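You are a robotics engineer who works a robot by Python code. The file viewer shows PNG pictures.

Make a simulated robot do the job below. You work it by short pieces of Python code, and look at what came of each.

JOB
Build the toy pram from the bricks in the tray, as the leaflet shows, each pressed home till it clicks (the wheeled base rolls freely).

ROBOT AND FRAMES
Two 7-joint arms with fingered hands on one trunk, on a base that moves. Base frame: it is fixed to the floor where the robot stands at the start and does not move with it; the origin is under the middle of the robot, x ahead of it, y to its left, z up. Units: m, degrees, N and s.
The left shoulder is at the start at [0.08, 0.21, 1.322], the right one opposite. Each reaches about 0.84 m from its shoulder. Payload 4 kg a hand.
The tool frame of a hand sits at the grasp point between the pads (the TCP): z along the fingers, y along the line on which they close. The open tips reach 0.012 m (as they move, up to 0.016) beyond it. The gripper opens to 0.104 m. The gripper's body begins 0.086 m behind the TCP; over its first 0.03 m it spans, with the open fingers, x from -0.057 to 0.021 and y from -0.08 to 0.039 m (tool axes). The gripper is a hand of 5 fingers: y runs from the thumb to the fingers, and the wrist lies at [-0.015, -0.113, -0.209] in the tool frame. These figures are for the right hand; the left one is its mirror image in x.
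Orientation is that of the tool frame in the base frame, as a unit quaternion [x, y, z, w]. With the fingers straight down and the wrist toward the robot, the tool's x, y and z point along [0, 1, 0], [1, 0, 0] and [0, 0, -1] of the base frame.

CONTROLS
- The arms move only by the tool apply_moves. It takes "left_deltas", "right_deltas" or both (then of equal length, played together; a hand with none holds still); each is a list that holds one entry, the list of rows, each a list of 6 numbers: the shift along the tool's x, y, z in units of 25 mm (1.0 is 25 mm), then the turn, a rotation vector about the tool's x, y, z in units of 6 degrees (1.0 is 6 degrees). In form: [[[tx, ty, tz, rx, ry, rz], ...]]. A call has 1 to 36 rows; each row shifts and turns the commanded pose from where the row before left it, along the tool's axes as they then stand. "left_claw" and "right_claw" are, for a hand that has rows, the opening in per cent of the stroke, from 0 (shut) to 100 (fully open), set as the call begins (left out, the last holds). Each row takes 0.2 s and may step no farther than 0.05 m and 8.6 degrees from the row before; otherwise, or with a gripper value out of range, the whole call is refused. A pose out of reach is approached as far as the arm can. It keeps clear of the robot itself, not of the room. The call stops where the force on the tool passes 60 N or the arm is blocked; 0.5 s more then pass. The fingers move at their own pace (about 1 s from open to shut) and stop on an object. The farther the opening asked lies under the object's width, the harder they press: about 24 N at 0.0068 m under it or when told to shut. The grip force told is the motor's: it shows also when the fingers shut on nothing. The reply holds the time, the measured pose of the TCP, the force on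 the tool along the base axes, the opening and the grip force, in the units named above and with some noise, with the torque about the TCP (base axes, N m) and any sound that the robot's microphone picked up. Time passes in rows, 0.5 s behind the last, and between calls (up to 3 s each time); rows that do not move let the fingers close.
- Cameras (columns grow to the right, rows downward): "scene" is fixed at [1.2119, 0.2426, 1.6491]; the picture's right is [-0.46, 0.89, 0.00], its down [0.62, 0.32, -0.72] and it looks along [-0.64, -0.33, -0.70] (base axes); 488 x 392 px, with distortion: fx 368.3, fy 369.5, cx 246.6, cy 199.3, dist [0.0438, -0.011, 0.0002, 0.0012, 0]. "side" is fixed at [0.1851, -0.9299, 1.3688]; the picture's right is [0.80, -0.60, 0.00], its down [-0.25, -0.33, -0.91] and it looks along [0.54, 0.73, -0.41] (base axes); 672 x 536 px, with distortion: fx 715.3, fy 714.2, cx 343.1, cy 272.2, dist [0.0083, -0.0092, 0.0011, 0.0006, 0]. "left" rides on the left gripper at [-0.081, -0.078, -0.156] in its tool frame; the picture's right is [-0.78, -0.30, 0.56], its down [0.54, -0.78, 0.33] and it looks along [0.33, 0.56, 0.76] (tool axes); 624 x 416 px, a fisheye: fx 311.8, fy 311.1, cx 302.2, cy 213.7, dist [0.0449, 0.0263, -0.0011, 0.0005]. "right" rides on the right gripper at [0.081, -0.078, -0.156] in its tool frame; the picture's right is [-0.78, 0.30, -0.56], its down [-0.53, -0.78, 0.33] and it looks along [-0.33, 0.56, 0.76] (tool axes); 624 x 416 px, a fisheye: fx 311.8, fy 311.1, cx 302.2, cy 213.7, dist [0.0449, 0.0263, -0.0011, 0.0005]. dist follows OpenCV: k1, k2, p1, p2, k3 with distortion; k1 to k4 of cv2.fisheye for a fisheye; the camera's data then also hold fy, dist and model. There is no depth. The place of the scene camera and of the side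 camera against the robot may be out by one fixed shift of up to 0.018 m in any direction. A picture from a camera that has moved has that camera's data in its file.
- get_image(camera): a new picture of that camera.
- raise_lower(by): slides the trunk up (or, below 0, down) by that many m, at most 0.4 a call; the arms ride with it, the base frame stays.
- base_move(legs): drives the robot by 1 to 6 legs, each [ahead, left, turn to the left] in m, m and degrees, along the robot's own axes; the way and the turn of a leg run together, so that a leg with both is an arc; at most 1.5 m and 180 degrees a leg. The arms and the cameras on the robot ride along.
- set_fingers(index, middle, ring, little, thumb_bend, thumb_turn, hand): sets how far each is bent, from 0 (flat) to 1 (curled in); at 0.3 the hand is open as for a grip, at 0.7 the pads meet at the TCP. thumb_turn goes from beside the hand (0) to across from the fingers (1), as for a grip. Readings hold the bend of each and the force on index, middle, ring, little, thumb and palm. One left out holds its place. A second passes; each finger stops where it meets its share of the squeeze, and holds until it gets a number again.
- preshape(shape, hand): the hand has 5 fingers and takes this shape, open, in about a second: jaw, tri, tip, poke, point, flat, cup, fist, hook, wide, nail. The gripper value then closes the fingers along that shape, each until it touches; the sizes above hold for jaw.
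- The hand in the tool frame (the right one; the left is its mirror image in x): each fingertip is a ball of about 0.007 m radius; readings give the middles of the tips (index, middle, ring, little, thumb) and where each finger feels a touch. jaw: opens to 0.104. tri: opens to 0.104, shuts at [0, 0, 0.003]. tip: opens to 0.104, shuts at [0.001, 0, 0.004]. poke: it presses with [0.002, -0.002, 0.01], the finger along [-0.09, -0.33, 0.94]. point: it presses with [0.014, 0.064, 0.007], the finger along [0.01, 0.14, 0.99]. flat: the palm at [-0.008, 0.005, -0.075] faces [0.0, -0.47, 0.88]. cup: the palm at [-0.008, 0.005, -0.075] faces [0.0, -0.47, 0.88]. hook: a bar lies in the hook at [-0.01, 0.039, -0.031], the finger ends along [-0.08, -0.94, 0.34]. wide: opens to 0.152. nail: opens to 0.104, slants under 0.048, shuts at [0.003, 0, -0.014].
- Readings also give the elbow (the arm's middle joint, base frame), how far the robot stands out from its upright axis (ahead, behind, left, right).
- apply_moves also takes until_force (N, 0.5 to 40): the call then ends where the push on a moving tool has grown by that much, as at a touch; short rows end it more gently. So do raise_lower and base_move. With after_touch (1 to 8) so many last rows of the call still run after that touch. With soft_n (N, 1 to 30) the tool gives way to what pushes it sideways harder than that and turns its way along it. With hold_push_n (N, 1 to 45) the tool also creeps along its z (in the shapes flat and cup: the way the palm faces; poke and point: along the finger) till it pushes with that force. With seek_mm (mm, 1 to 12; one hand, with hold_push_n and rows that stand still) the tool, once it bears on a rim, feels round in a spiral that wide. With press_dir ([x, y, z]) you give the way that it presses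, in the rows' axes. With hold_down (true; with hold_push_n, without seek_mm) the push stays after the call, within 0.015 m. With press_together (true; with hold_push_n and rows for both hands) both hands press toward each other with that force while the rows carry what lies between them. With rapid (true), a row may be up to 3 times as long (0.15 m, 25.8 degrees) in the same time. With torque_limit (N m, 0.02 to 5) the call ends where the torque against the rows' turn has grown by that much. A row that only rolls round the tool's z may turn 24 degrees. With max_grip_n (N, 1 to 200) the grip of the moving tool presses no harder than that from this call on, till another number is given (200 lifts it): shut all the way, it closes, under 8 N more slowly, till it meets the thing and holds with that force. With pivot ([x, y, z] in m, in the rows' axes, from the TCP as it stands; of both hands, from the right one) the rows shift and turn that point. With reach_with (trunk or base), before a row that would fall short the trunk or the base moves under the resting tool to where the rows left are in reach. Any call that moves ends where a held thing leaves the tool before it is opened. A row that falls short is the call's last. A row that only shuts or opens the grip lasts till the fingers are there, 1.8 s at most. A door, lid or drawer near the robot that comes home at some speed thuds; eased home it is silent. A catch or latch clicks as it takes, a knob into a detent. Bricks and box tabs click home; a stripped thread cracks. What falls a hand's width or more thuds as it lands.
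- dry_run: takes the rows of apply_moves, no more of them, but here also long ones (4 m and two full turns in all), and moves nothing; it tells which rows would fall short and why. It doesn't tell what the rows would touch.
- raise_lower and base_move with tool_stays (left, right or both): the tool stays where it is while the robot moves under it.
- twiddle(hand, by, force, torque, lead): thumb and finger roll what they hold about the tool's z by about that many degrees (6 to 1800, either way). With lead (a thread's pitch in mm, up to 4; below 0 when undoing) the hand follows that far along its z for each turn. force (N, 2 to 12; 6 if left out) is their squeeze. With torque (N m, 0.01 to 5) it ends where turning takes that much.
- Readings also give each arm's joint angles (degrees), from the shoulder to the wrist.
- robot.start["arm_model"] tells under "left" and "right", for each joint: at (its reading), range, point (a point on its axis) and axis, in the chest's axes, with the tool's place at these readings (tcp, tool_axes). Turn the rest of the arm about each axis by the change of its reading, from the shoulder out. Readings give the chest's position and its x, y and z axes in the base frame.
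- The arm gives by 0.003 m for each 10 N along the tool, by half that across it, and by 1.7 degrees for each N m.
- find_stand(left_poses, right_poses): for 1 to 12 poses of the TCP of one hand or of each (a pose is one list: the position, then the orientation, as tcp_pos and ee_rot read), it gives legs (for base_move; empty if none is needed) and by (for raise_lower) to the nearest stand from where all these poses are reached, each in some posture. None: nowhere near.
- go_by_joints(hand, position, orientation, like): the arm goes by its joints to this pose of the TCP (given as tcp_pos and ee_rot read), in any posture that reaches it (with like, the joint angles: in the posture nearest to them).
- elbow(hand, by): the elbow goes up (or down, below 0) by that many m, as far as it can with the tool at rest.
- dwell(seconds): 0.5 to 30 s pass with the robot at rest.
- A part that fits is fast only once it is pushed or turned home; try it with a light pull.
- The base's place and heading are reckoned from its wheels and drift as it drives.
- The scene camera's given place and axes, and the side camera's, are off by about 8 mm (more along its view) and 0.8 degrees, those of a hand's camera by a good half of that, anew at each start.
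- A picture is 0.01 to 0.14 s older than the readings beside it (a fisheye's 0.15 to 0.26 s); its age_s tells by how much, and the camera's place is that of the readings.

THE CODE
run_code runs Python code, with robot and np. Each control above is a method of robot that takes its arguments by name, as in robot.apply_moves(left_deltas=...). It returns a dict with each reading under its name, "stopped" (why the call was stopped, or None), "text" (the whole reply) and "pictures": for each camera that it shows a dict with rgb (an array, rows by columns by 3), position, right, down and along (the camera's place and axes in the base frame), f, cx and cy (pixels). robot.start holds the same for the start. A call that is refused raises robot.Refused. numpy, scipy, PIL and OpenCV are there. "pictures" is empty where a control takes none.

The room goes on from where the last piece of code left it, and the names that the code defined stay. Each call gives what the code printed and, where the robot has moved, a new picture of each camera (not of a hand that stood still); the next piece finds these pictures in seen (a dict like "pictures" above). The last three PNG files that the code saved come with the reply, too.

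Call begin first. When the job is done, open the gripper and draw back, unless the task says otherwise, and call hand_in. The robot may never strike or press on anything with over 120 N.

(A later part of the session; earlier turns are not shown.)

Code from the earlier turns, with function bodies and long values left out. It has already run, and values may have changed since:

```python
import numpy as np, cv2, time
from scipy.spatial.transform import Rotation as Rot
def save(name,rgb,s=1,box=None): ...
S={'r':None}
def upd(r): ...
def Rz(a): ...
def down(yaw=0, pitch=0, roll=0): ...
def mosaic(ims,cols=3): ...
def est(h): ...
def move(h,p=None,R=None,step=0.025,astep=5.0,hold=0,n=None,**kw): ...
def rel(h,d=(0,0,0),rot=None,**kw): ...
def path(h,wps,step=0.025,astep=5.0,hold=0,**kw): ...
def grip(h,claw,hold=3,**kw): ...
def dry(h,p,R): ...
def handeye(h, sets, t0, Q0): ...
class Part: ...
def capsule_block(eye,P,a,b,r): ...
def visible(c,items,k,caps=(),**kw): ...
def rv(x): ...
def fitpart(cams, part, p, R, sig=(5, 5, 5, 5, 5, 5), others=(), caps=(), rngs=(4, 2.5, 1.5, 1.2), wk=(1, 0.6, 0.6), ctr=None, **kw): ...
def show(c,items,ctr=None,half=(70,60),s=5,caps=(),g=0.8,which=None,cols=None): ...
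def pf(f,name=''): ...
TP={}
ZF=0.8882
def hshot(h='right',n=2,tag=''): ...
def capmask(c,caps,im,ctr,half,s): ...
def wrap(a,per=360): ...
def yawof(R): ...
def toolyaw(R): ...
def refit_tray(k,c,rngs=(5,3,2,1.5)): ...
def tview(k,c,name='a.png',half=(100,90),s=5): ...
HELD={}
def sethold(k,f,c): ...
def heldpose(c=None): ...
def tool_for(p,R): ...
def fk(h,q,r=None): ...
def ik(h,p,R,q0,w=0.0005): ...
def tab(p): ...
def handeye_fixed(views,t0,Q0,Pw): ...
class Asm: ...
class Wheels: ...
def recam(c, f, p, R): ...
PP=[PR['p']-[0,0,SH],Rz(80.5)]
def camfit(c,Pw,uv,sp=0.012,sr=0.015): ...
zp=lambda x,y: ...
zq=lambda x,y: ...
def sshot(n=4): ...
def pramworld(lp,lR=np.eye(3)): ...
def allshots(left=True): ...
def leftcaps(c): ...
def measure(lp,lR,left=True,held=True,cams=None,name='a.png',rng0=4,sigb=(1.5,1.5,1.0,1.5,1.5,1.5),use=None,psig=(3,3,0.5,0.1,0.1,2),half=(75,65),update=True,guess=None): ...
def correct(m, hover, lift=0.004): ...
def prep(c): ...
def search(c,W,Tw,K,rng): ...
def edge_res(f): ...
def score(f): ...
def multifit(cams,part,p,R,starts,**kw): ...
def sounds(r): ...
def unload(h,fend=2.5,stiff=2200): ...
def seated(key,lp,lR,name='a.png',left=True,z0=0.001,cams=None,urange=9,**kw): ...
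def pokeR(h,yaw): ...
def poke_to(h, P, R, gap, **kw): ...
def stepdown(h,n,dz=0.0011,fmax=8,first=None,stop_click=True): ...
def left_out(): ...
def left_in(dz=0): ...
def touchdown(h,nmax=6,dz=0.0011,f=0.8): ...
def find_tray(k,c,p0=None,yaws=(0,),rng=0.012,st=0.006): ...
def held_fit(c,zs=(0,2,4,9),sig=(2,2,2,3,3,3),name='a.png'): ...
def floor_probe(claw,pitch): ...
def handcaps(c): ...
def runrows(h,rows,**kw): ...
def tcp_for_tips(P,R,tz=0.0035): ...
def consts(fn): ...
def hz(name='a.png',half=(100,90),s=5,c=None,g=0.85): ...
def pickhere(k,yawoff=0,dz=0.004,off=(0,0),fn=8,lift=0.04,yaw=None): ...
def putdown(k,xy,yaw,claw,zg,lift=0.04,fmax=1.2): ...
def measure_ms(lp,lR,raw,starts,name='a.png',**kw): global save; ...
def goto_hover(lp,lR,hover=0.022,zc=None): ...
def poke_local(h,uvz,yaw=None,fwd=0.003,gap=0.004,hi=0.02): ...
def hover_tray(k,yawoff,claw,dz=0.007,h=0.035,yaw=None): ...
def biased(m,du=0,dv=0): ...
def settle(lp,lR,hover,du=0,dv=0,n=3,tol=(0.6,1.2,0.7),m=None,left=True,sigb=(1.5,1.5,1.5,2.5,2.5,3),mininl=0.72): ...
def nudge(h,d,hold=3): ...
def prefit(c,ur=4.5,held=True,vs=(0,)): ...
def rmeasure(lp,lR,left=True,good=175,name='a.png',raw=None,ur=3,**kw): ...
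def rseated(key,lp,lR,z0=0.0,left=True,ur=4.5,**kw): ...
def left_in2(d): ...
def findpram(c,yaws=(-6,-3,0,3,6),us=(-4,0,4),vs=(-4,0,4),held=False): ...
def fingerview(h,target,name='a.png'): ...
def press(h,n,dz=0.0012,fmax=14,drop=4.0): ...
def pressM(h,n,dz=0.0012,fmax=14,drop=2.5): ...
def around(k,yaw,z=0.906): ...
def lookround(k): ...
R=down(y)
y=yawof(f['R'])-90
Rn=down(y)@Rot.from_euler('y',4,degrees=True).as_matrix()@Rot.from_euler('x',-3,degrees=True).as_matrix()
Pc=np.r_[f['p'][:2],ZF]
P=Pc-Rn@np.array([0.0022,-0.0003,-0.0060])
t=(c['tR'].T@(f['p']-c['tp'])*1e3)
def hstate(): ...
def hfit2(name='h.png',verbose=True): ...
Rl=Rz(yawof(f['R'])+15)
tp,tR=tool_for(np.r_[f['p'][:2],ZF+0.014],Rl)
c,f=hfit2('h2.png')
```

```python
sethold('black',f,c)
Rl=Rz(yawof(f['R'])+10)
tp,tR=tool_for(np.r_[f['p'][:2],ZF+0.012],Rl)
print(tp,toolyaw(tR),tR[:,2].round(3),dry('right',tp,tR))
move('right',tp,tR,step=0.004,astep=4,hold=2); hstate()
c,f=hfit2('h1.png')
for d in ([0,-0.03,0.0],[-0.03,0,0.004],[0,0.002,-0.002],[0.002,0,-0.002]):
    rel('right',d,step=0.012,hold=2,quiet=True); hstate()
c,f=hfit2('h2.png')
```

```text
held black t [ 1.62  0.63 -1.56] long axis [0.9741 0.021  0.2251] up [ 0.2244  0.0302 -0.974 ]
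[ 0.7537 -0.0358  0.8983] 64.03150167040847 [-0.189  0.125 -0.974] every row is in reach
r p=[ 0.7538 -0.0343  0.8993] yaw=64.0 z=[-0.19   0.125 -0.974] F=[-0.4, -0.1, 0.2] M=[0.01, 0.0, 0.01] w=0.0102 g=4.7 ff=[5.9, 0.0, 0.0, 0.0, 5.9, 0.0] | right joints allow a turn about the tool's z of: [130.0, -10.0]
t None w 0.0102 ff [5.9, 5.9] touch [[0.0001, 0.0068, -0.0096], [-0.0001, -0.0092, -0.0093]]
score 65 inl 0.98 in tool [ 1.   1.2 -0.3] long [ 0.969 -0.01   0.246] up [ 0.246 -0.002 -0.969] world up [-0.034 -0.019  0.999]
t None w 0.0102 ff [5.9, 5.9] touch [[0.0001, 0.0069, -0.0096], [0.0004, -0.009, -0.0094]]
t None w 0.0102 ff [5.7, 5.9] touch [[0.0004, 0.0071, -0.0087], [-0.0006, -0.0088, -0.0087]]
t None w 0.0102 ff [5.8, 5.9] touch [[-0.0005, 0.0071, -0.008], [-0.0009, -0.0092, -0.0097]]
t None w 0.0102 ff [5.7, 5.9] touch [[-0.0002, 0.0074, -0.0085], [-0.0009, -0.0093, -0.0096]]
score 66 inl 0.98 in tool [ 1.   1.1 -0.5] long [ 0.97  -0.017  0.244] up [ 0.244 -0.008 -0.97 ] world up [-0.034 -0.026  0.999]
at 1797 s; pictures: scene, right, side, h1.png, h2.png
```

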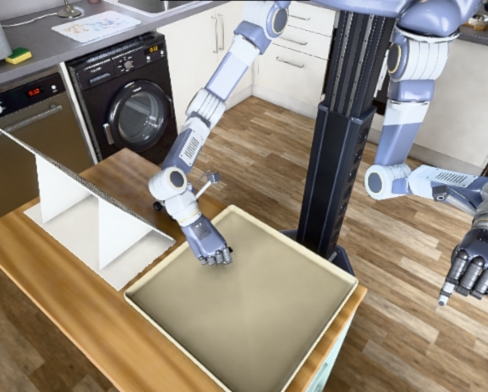

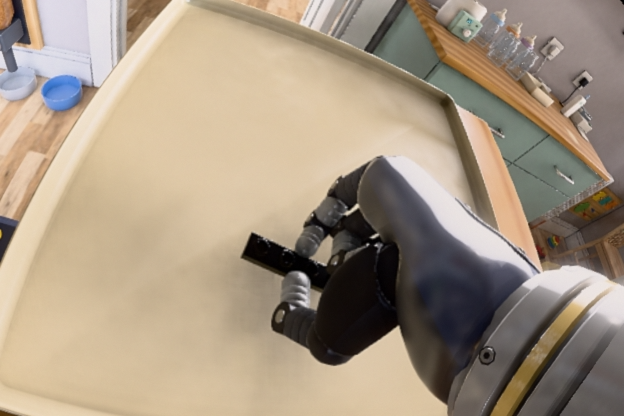

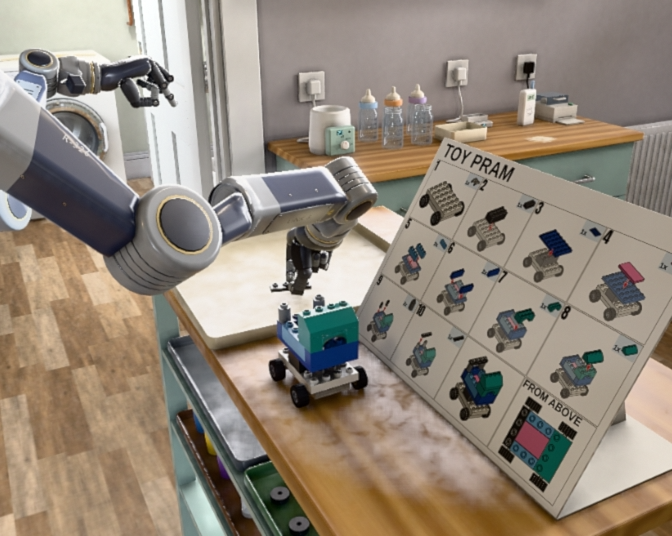

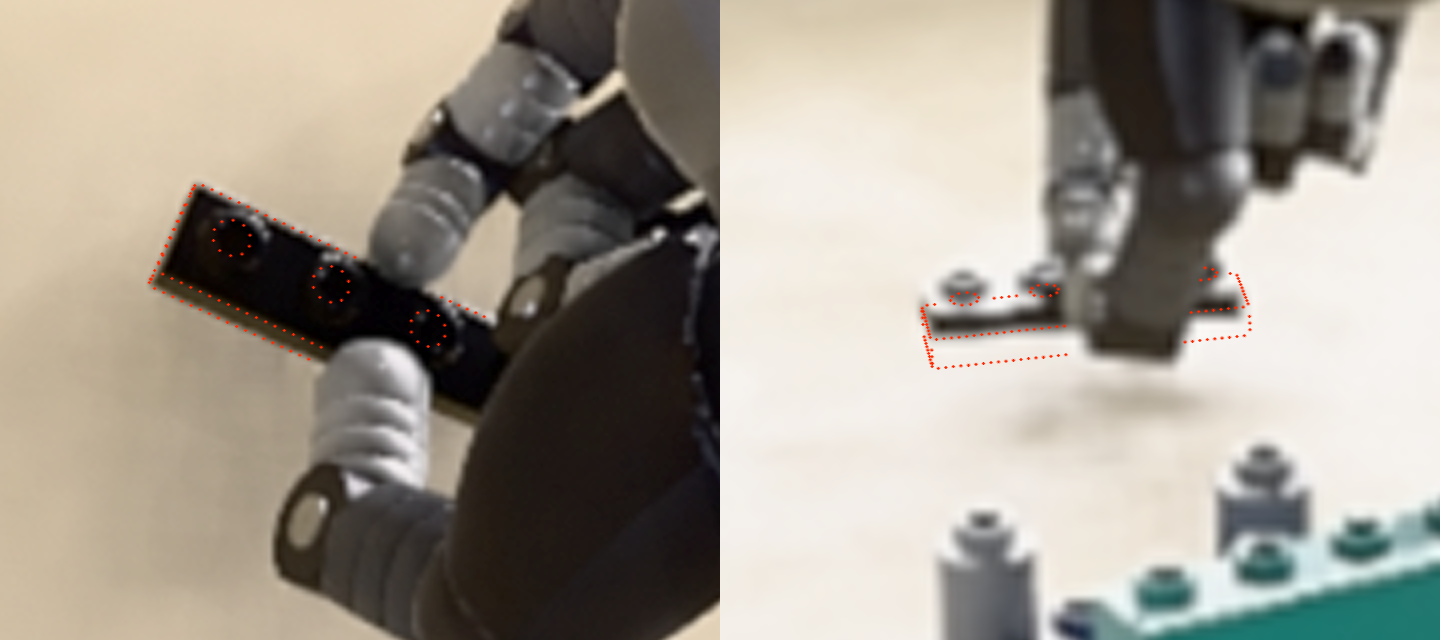

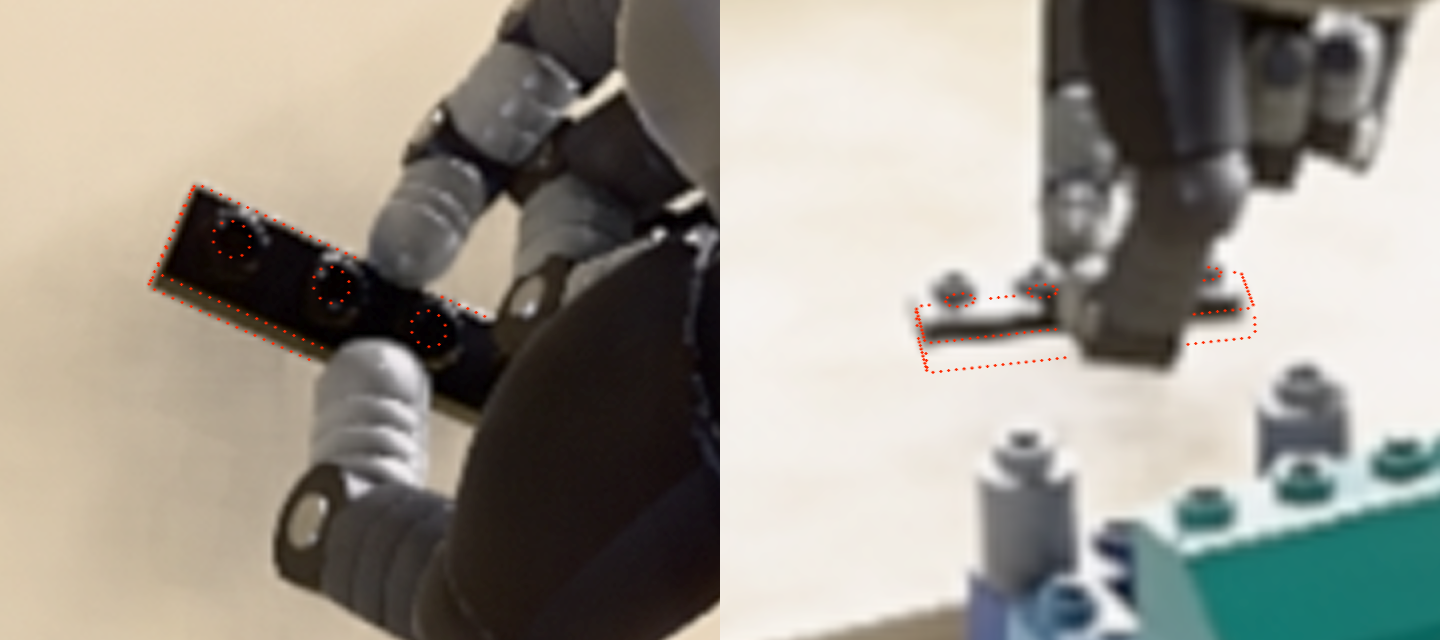

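```python
ray=(c['position']-f['p'])/np.linalg.norm(c['position']-f['p'])
f2=dict(f); f2['p']=f['p']+ray*0.004
sethold('black',f2,c)
lp=np.array([0.040,0,0.064]); lR=Rz(90)
pw,Rw=pramworld(lp,lR); tp,tR=tool_for(pw+[0,0,0.022],Rw); print(tp,toolyaw(tR),tR[:,2].round(3))
assert abs(toolyaw(tR)-82)<6
p0,R0=est('right')
wps=[(np.r_[p0[:2],0.94],R0,0.008),(np.array([0.69,-0.12,1.015]),R0,0.012),(np.r_[tp[:2]+PP[1][:2,0]*0.006,1.018],tR,0.012),(tp+PP[1][:,0]*0.002,tR,0.006)]
print(dry('right',tp,tR))
path('right',wps,astep=3,hold=2); hstate()
left_in2([0.004,0.06,0])
m=rmeasure(lp,lR,good=90)
```

```text
held black t [ 2.61 -0.49 -3.85] long axis [ 0.9696 -0.017   0.2439] up [ 0.2438 -0.0078 -0.9698]
[ 0.6265 -0.244   0.9982] 80.77574575793237 [-0.242  0.032 -0.97 ]
every row is in reach
r p=[ 0.6277 -0.2434  0.997 ] yaw=81.0 z=[-0.245  0.029 -0.969] F=[-1.1, 0.3, -1.4] M=[0.0, 0.0, 0.02] w=0.0102 g=4.8 ff=[5.8, 0.0, 0.0, 0.0, 5.9, 0.0] | right joints allow a turn about the tool's z of: [130.0, -60.0]
t None w 0.0102 ff [5.8, 5.9] touch [[0.0, 0.0079, -0.0083], [-0.0008, -0.009, -0.0089]]
left elbow [0.4169, 0.1896, 1.0437]
prefit moved [2.1 0.8] yaw 81.59 inl 0.77 score 373
pram moved [-1.16 -0.17  0.06] yaw 81.97 tilt [0.02 0.  ]
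   right brick [-1.32 -1.43 22.89] [0.34 2.99 1.23] sd [0.08 0.11 0.28] rms 0.27 inl 0.85 n 114
   left brick [-1.5  -1.54 22.85] [0.37 2.95 1.36] sd [0.16 0.52 0.71] rms 0.31 inl 0.79 n 116
   side brick [-1.12 -1.34 22.91] [0.38 2.99 0.95] sd [0.28 0.41 0.73] rms 0.20 inl 0.94 n 98
BRICK off (u,v,z) mm [-1.31 -1.42 22.91] rot [0.38 2.98 1.2 ] sd [0.07 0.12 0.09 0.69 0.22 0.28] rms 0.27 inl 
score 151
at 1812 s; pictures: scene, right, left, side, a.png
```

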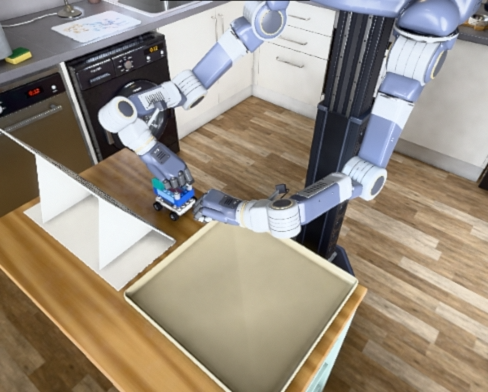

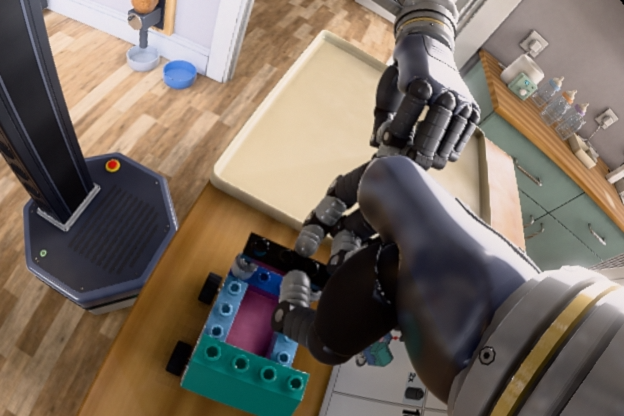

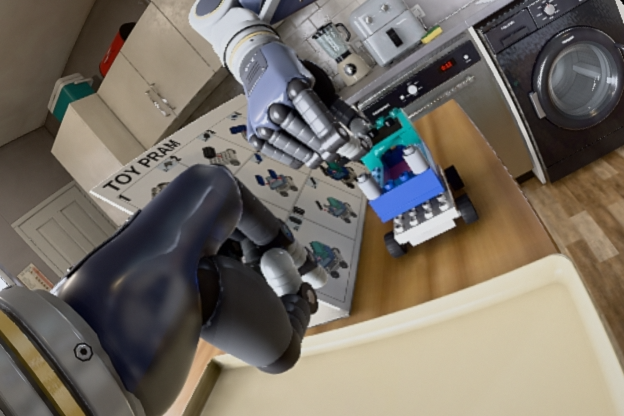

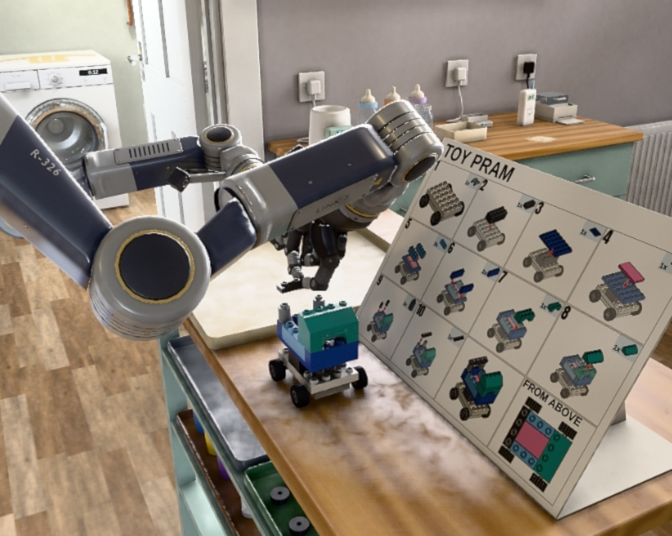

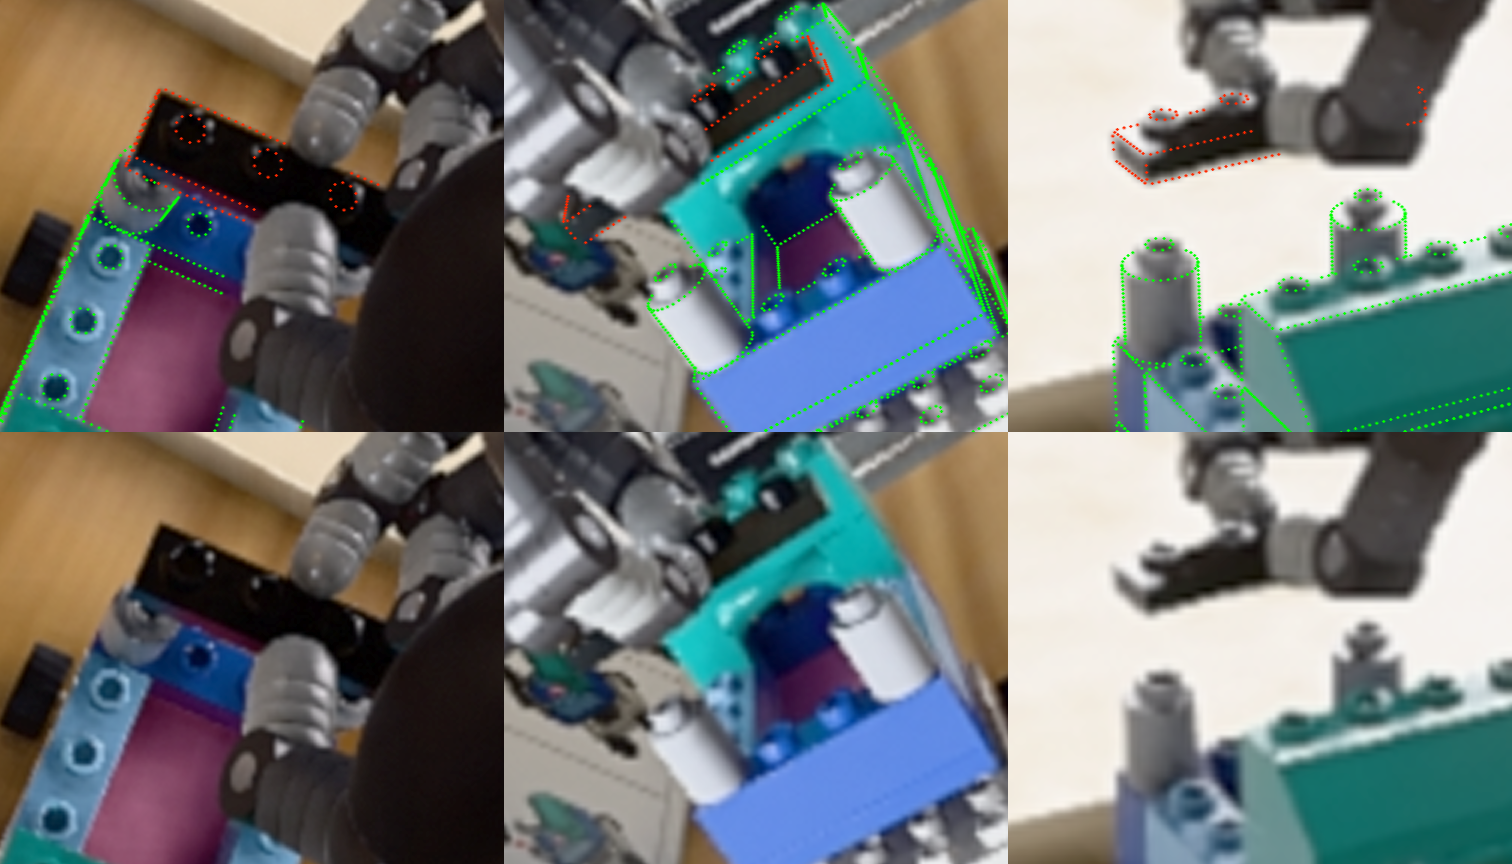

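```python
correct(m,0.008,0.001); hstate()
m=rmeasure(lp,lR,good=90)
c=hshot()
for cp in c['caps'][3:6]:
    a,b,rad=cp[:3]; print((PP[1].T@(np.array(a)-PP[0])*1e3).round(0),(PP[1].T@(np.array(b)-PP[0])*1e3).round(0),round(rad*1e3,1))
```

```text
t None w 0.0107 ff [5.9, 5.8] touch [[-0.0006, 0.0067, -0.0092], [-0.0004, -0.0082, -0.0086]]
prefit moved [-2.1  0.8] yaw 81.89 inl 0.68 score 437
pram moved [-0.22 -0.02  0.12] yaw 81.84 tilt [ 0.04 -0.04]
   right brick [1.77 0.15 8.79] [-1.07  0.86 -0.41] sd [0.09 0.12 0.29] rms 0.21 inl 0.92 n 114
   left brick [ 1.85 -0.33  8.78] [-1.06  0.86  0.  ] sd [0.15 0.51 0.73] rms 0.34 inl 0.72 n 114
   side brick [1.69 0.05 8.79] [-1.06  0.86 -0.45] sd [0.27 0.43 0.85] rms 0.23 inl 0.92 n 91
BRICK off (u,v,z) mm [1.76 0.1  8.79] rot [-1.05  0.86 -0.41] sd [0.07 0.12 0.13 0.73 0.31 0.29] rms 0.25 inl 
score 134
[28. -0. 82.] [ 6. -0. 84.] 9.3
[ 6. -0. 84.] [  4. -11. 114.] 11.0
[  9. -15. 130.] [ 21. -22. 158.] 20.0
at 1815 s; pictures: scene, right, side, a.png
```

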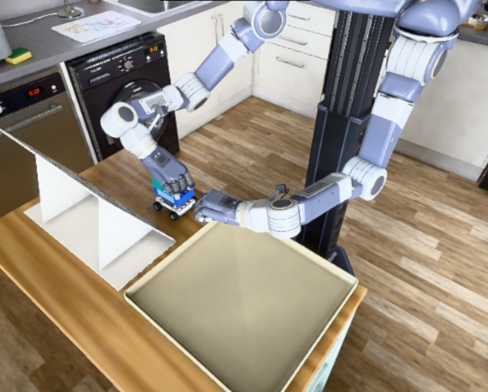

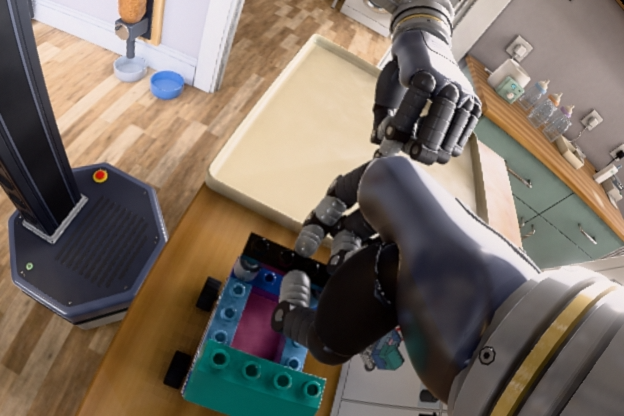

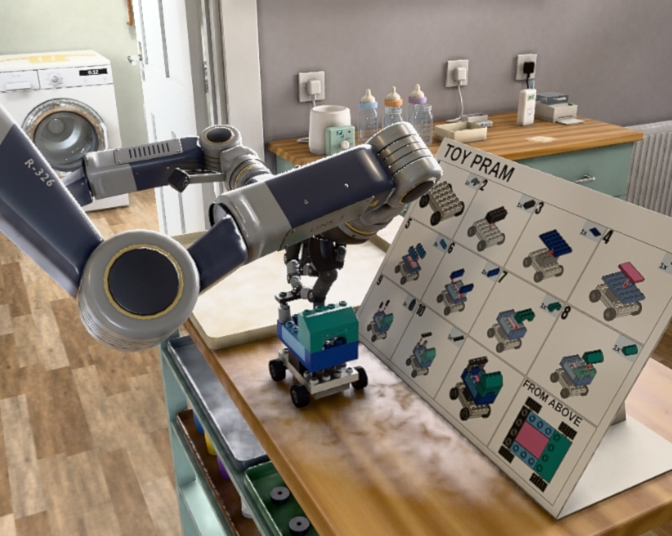

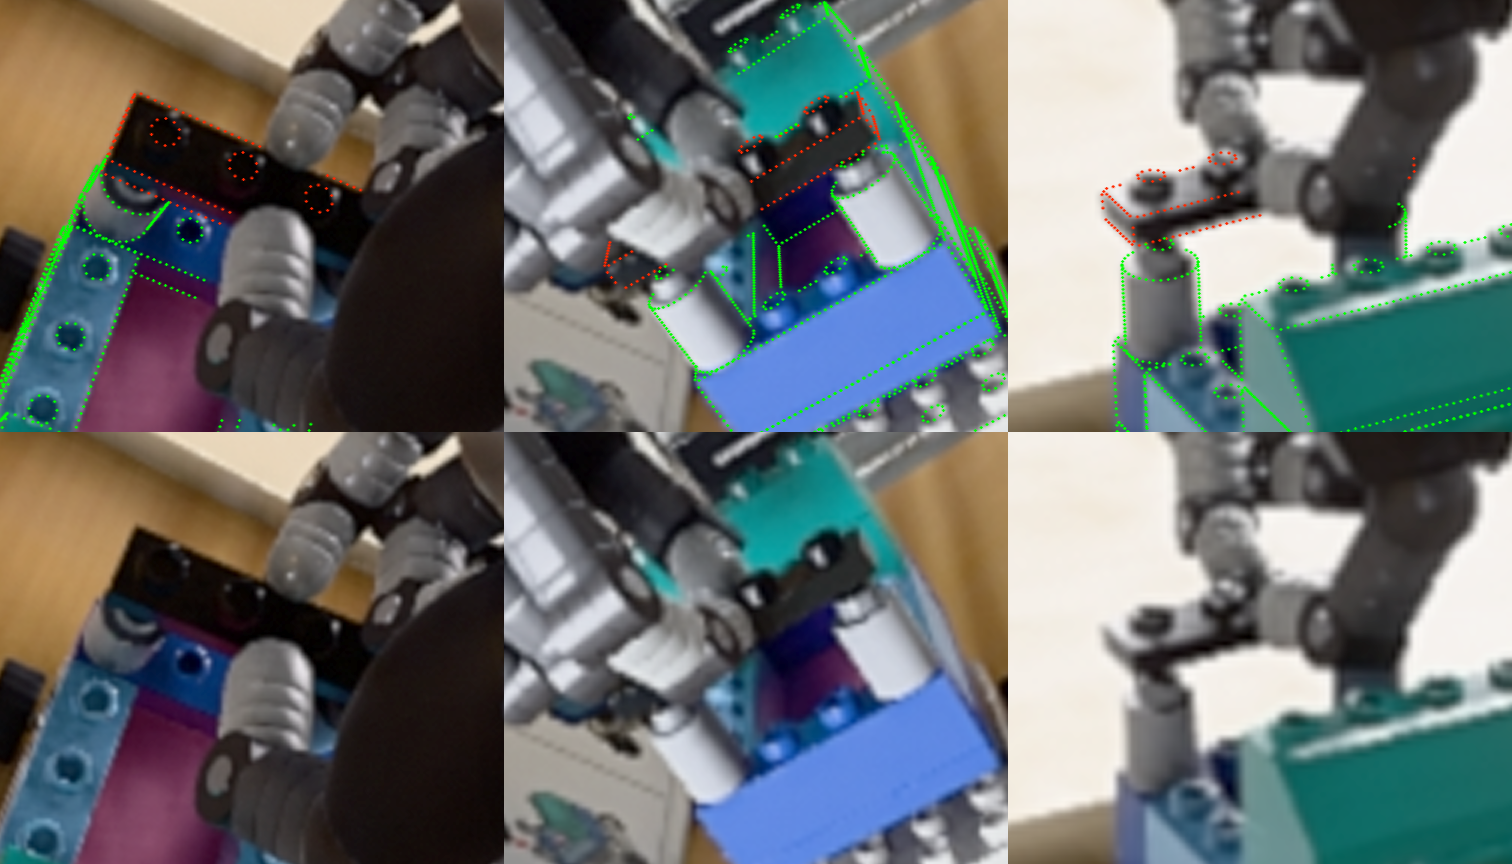

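```python
m2=biased(m,0.3,0); m2['er']=m['er']*0.6
correct(m2,0.0062,0.001); hstate()
m=rmeasure(lp,lR,good=90)
```

```text
t None w 0.0107 ff [5.8, 5.8] touch [[0.0004, 0.0071, -0.009], [-0.0011, -0.0075, -0.0097]]
prefit moved [-1.3  1.1] yaw 81.77 inl 0.66 score 417
pram moved [-0.18 -0.04  0.13] yaw 81.71 tilt [ 0.05 -0.04]
   right brick [-0.1  -0.03  5.77] [-0.22  1.36  0.56] sd [0.09 0.12 0.28] rms 0.22 inl 0.90 n 114
   left brick [ 0.2  -0.3   5.74] [-0.2   1.35  0.44] sd [0.14 0.47 0.67] rms 0.34 inl 0.72 n 118
   side brick [ 0.27 -0.03  5.78] [-0.2   1.36  0.33] sd [0.28 0.41 0.84] rms 0.22 inl 0.97 n 93
BRICK off (u,v,z) mm [-0.06 -0.06  5.77] rot [-0.2   1.37  0.55] sd [0.07 0.12 0.11 0.74 0.24 0.27] rms 0.28 i
score 141
at 1817 s; pictures: scene, side, a.png
```

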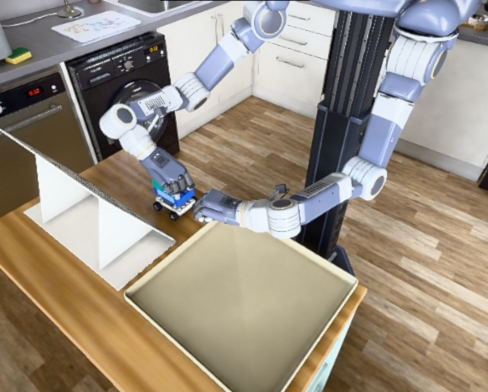

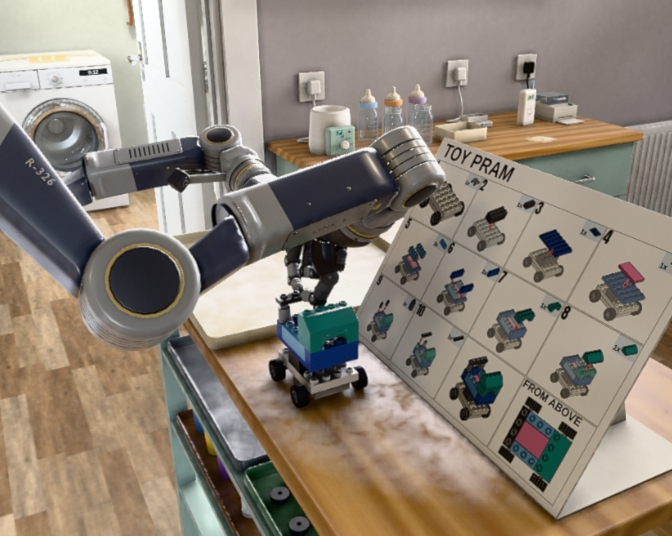

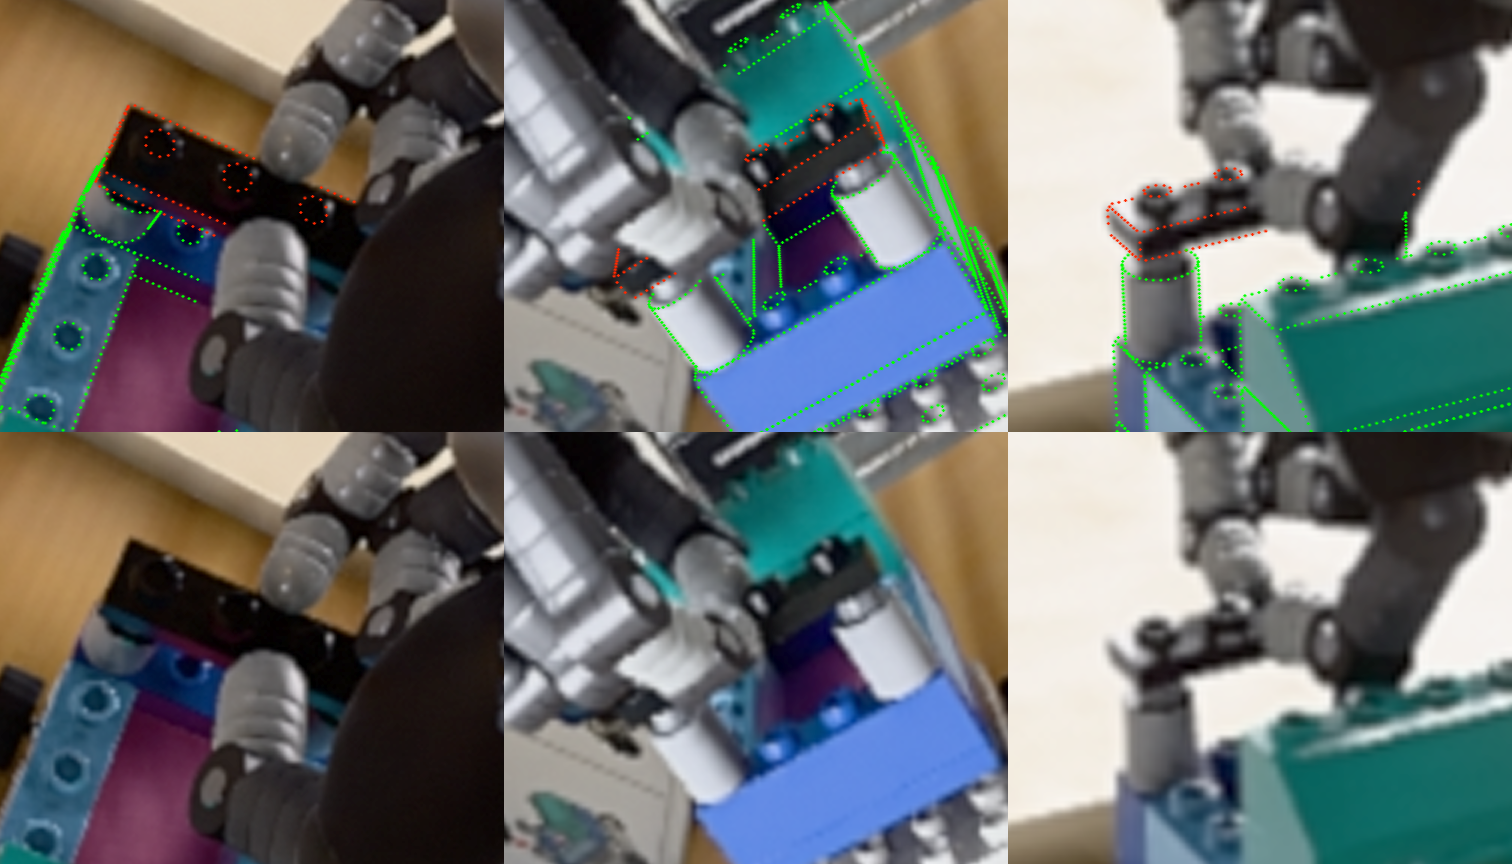

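```python
nudge('right',PP[1]@np.array([0,0,-0.0011]))
m=rmeasure(lp,lR,good=90)
e=m['e']
if e[2]>4.55 and m['score']>100:
    nudge('right',PP[1]@np.array([-0.6*e[0]*1e-3,-0.6*e[1]*1e-3,-0.0011]))
    m=rmeasure(lp,lR,good=90)
hstate()
```

```text
nudge [ 0.   0.  -1.1] F [-0.18, 0.07, 0.74] []
prefit moved [-1.3  1.4] yaw 81.97 inl 0.63 score 368
pram moved [-0.19 -0.43  0.13] yaw 81.72 tilt [ 0.01 -0.04]
   right brick [ 0.54 -0.74  4.33] [-0.15 -0.99  0.21] sd [0.1  0.13 0.3 ] rms 0.24 inl 0.85 n 114
   left brick [ 0.46 -0.65  4.31] [-0.11 -1.02  0.16] sd [0.14 0.45 0.63] rms 0.30 inl 0.86 n 116
   side brick [ 0.74 -0.7   4.35] [-0.13 -0.99 -0.01] sd [0.27 0.43 0.84] rms 0.21 inl 0.97 n 92
BRICK off (u,v,z) mm [ 0.54 -0.7   4.34] rot [-0.12 -1.    0.17] sd [0.08 0.12 0.1  0.73 0.22 0.27] rms 0.26 i
score 140
t None w 0.0107 ff [4.8, 4.9] touch [[0.0006, 0.0064, -0.0091], [-0.0002, -0.0071, -0.0087]]
at 1819 s; pictures: scene, side, a.png
```

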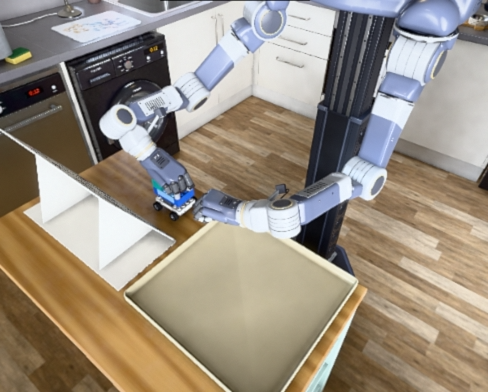

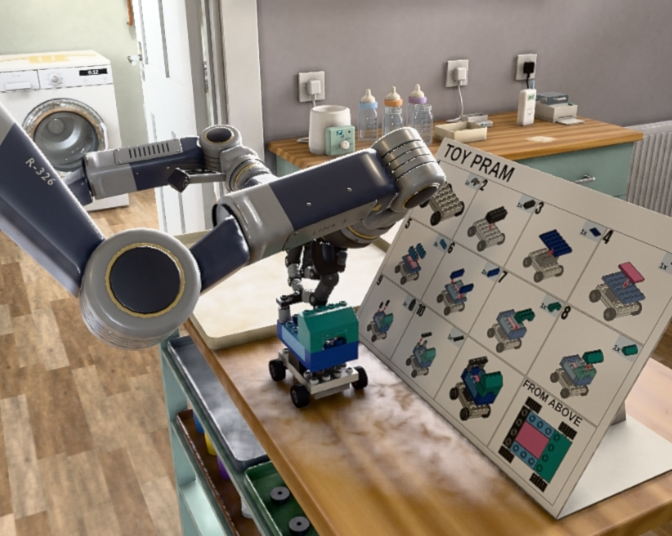

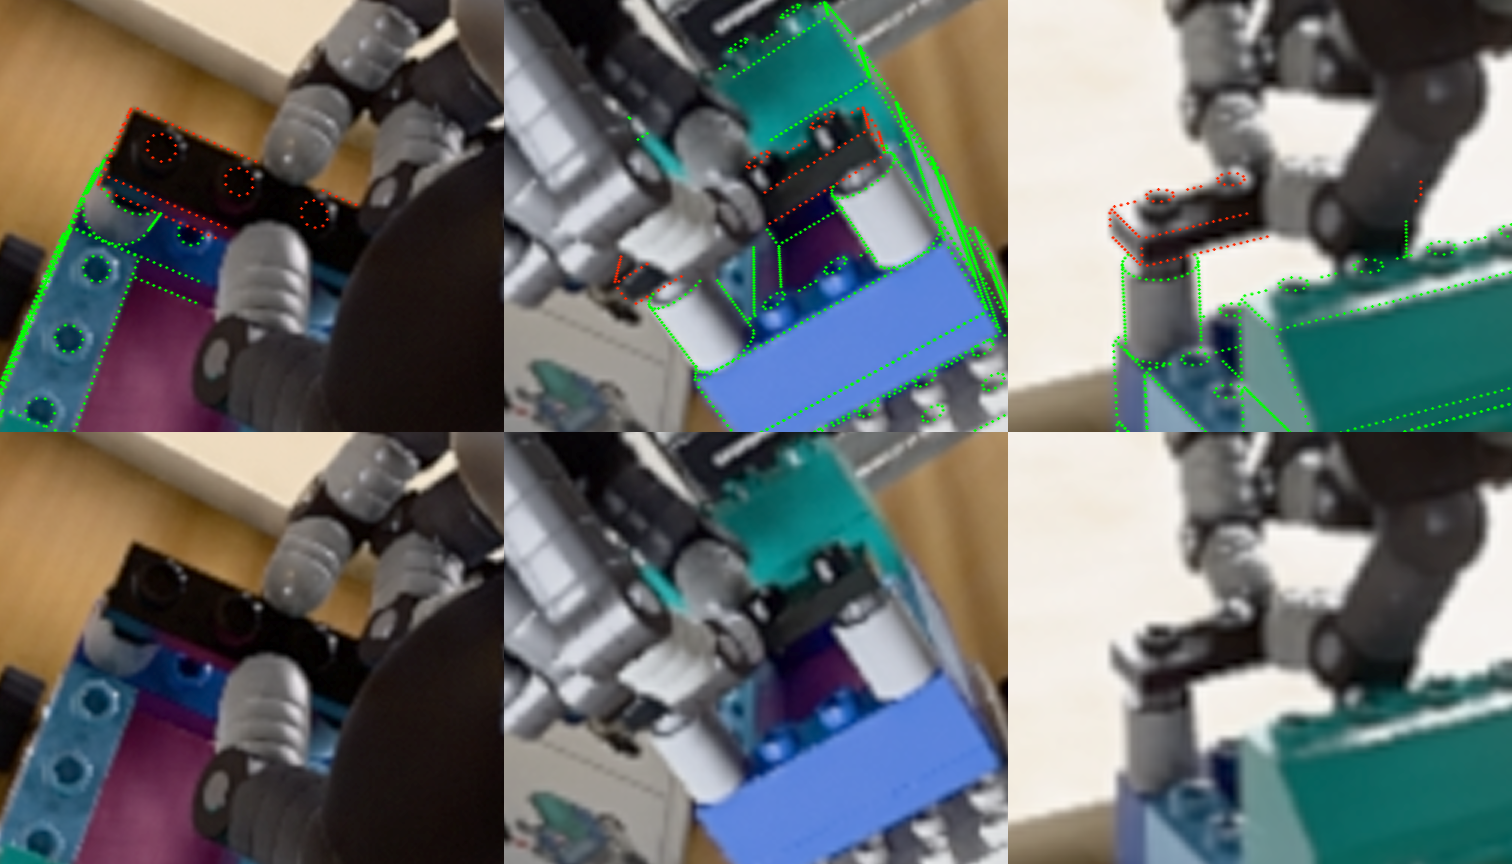

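```python
nudge('right',PP[1]@np.array([-0.0002,0.0003,0.0018]))
m=rmeasure(lp,lR,good=90)
e=m['e']
if e[2]>4.7 and m['score']>100 and np.hypot(*e[:2])<1.5:
    nudge('right',PP[1]@np.array([-(0.6*e[0]+0.15)*1e-3,-(0.6*e[1]-0.2)*1e-3,-(e[2]-3.7)*1e-3]))
    m=rmeasure(lp,lR,good=90)
hstate()
```

```text
nudge [-0.3 -0.2  1.8] F [0.17, 0.11, 0.1] []
prefit moved [-0.7  0.8] yaw 81.61 inl 0.60 score 372
pram moved [-0.2  -0.22  0.13] yaw 81.64 tilt [ 0.05 -0.04]
   right brick [-0.4   0.09  5.47] [-0.1  -0.75  0.57] sd [0.09 0.12 0.29] rms 0.25 inl 0.83 n 114
   left brick [-0.27 -0.05  5.42] [-0.08 -0.76  0.28] sd [0.15 0.47 0.68] rms 0.36 inl 0.78 n 118
   side brick [0.12 0.11 5.49] [-0.08 -0.74  0.34] sd [0.27 0.42 0.83] rms 0.20 inl 0.97 n 94
BRICK off (u,v,z) mm [-0.36  0.08  5.47] rot [-0.08 -0.74  0.51] sd [0.08 0.12 0.1  0.74 0.24 0.27] rms 0.29 i
score 140
nudge [-0.1  0.1 -1.8] F [0.32, -0.02, -0.07] []
prefit moved [-0.8  1. ] yaw 81.87 inl 0.60 score 371
pram moved [-0.17 -0.12  0.14] yaw 81.89 tilt [ 0.07 -0.05]
   right brick [-0.5  -0.09  3.68] [-0.07 -1.71  0.23] sd [0.09 0.13 0.3 ] rms 0.23 inl 0.87 n 113
   left brick [-0.53 -0.12  3.65] [-0.03 -1.75 -0.17] sd [0.14 0.46 0.61] rms 0.28 inl 0.82 n 118
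   side brick [-0.13 -0.07  3.7 ] [-0.04 -1.7   0.03] sd [0.29 0.42 0.85] rms 0.26 inl 0.89 n 94
BRICK off (u,v,z) mm [-0.5  -0.09  3.69] rot [-0.05 -1.71  0.14] sd [0.08 0.12 0.1  0.74 0.22 0.27] rms 0.27 i
score 135
t None w 0.0106 ff [4.5, 4.6] touch [[0.0006, 0.0065, -0.0092], [0.0005, -0.0083, -0.0091]]
at 1823 s; pictures: scene, side, a.png
```

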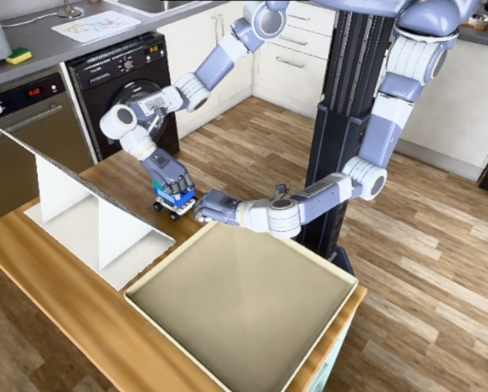

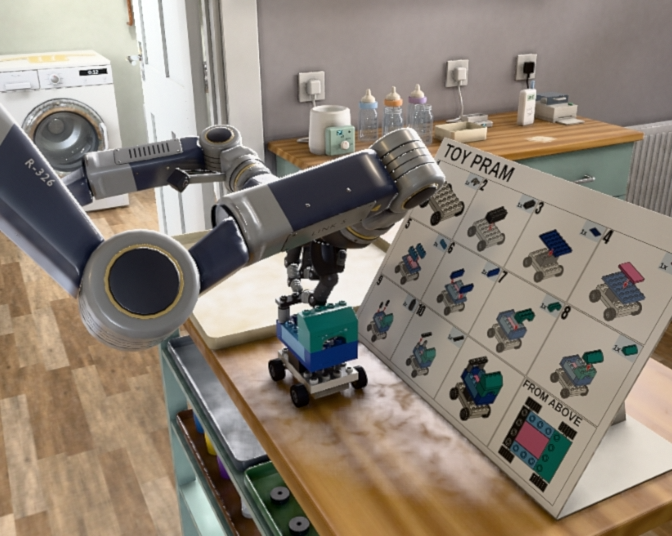

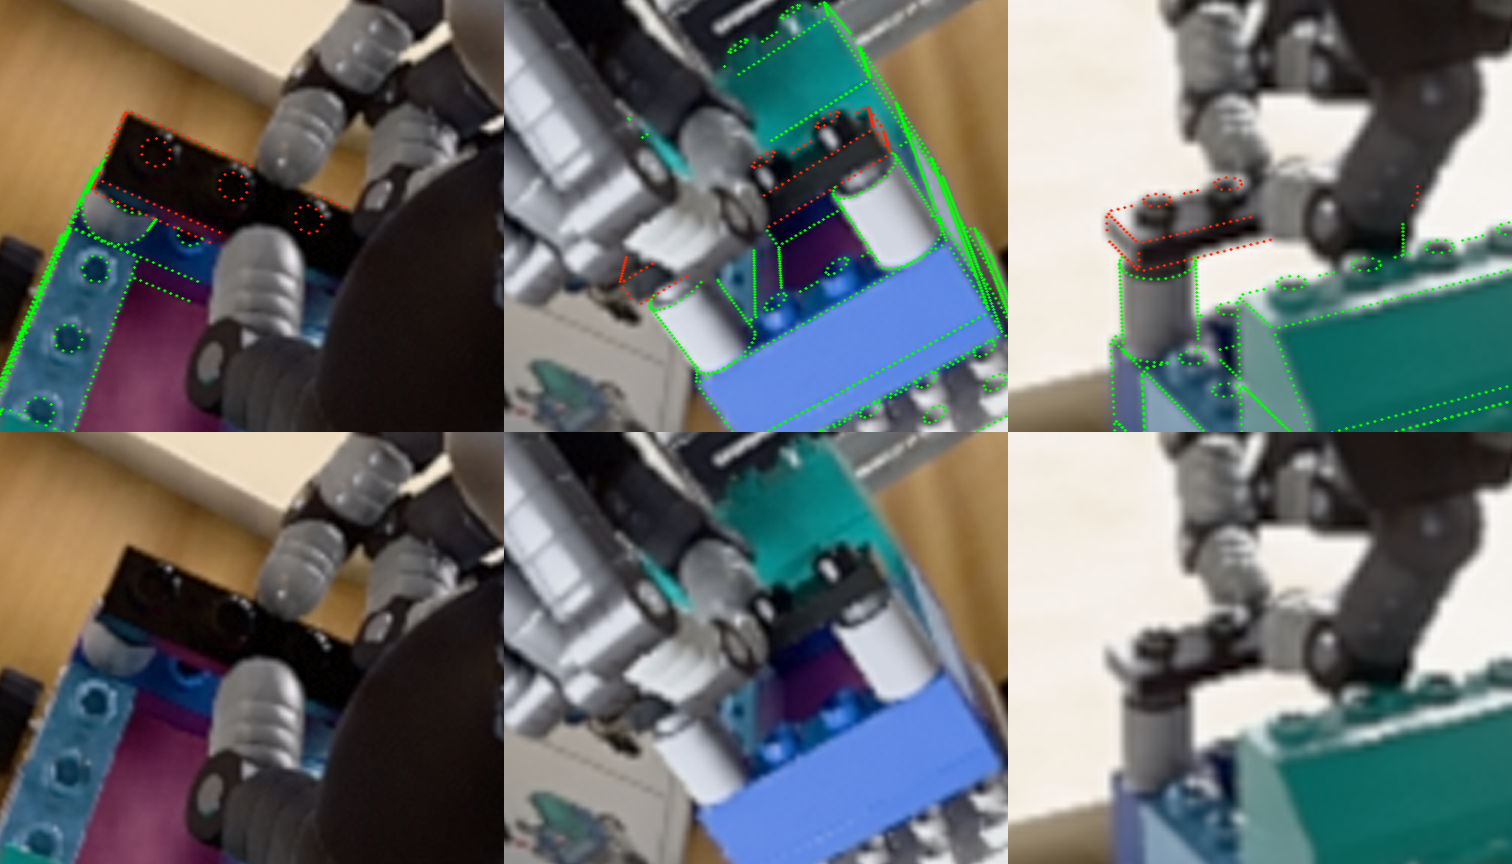

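```python
res=press('right',4,dz=0.0011,fmax=4.5,drop=2.0); print(res); hstate()
m=rmeasure(lp,lR,good=90)
```

```text
1.1 z 0.9798 F [0.44 0.2  0.87] ff [4.8, 0.0, 5.0] other [-0.01, 0.02, 0.17] []
2.2 z 0.9795 F [ 0.45 -0.07  2.98] ff [6.0, 0.0, 5.8] other [0.32, 0.15, -0.26] []
3.3 z 0.9786 F [ 0.87 -0.04  3.43] ff [6.2, 0.0, 6.2] other [0.18, -0.21, -0.02] []
4.4 z 0.9768 F [ 1.13 -0.24  4.52] ff [6.4, 0.0, 6.5] other [-0.06, -0.3, 0.37] []
fmax
t None w 0.0106 ff [6.4, 6.5] touch [[-0.0003, 0.0067, -0.0088], [-0.0003, -0.0086, -0.0085]]
prefit moved [-1.3  0.6] yaw 81.93 inl 0.62 score 387
pram moved [-0.2  -0.02  0.1 ] yaw 81.96 tilt [ 0.05 -0.04]
   right brick [-0.56 -0.08  1.48] [ 2.94 -1.64  0.49] sd [0.1  0.13 0.32] rms 0.30 inl 0.70 n 112
   left brick [-0.43 -0.12  1.45] [ 2.99 -1.66  0.76] sd [0.16 0.49 0.67] rms 0.36 inl 0.81 n 117
   side brick [-0.07  0.06  1.5 ] [ 2.95 -1.64  0.48] sd [0.28 0.43 0.83] rms 0.20 inl 0.97 n 93
BRICK off (u,v,z) mm [-0.53 -0.03  1.48] rot [ 2.97 -1.64  0.49] sd [0.09 0.13 0.11 0.76 0.25 0.3 ] rms 0.30 i
score 121
at 1827 s; pictures: scene, side, a.png
```

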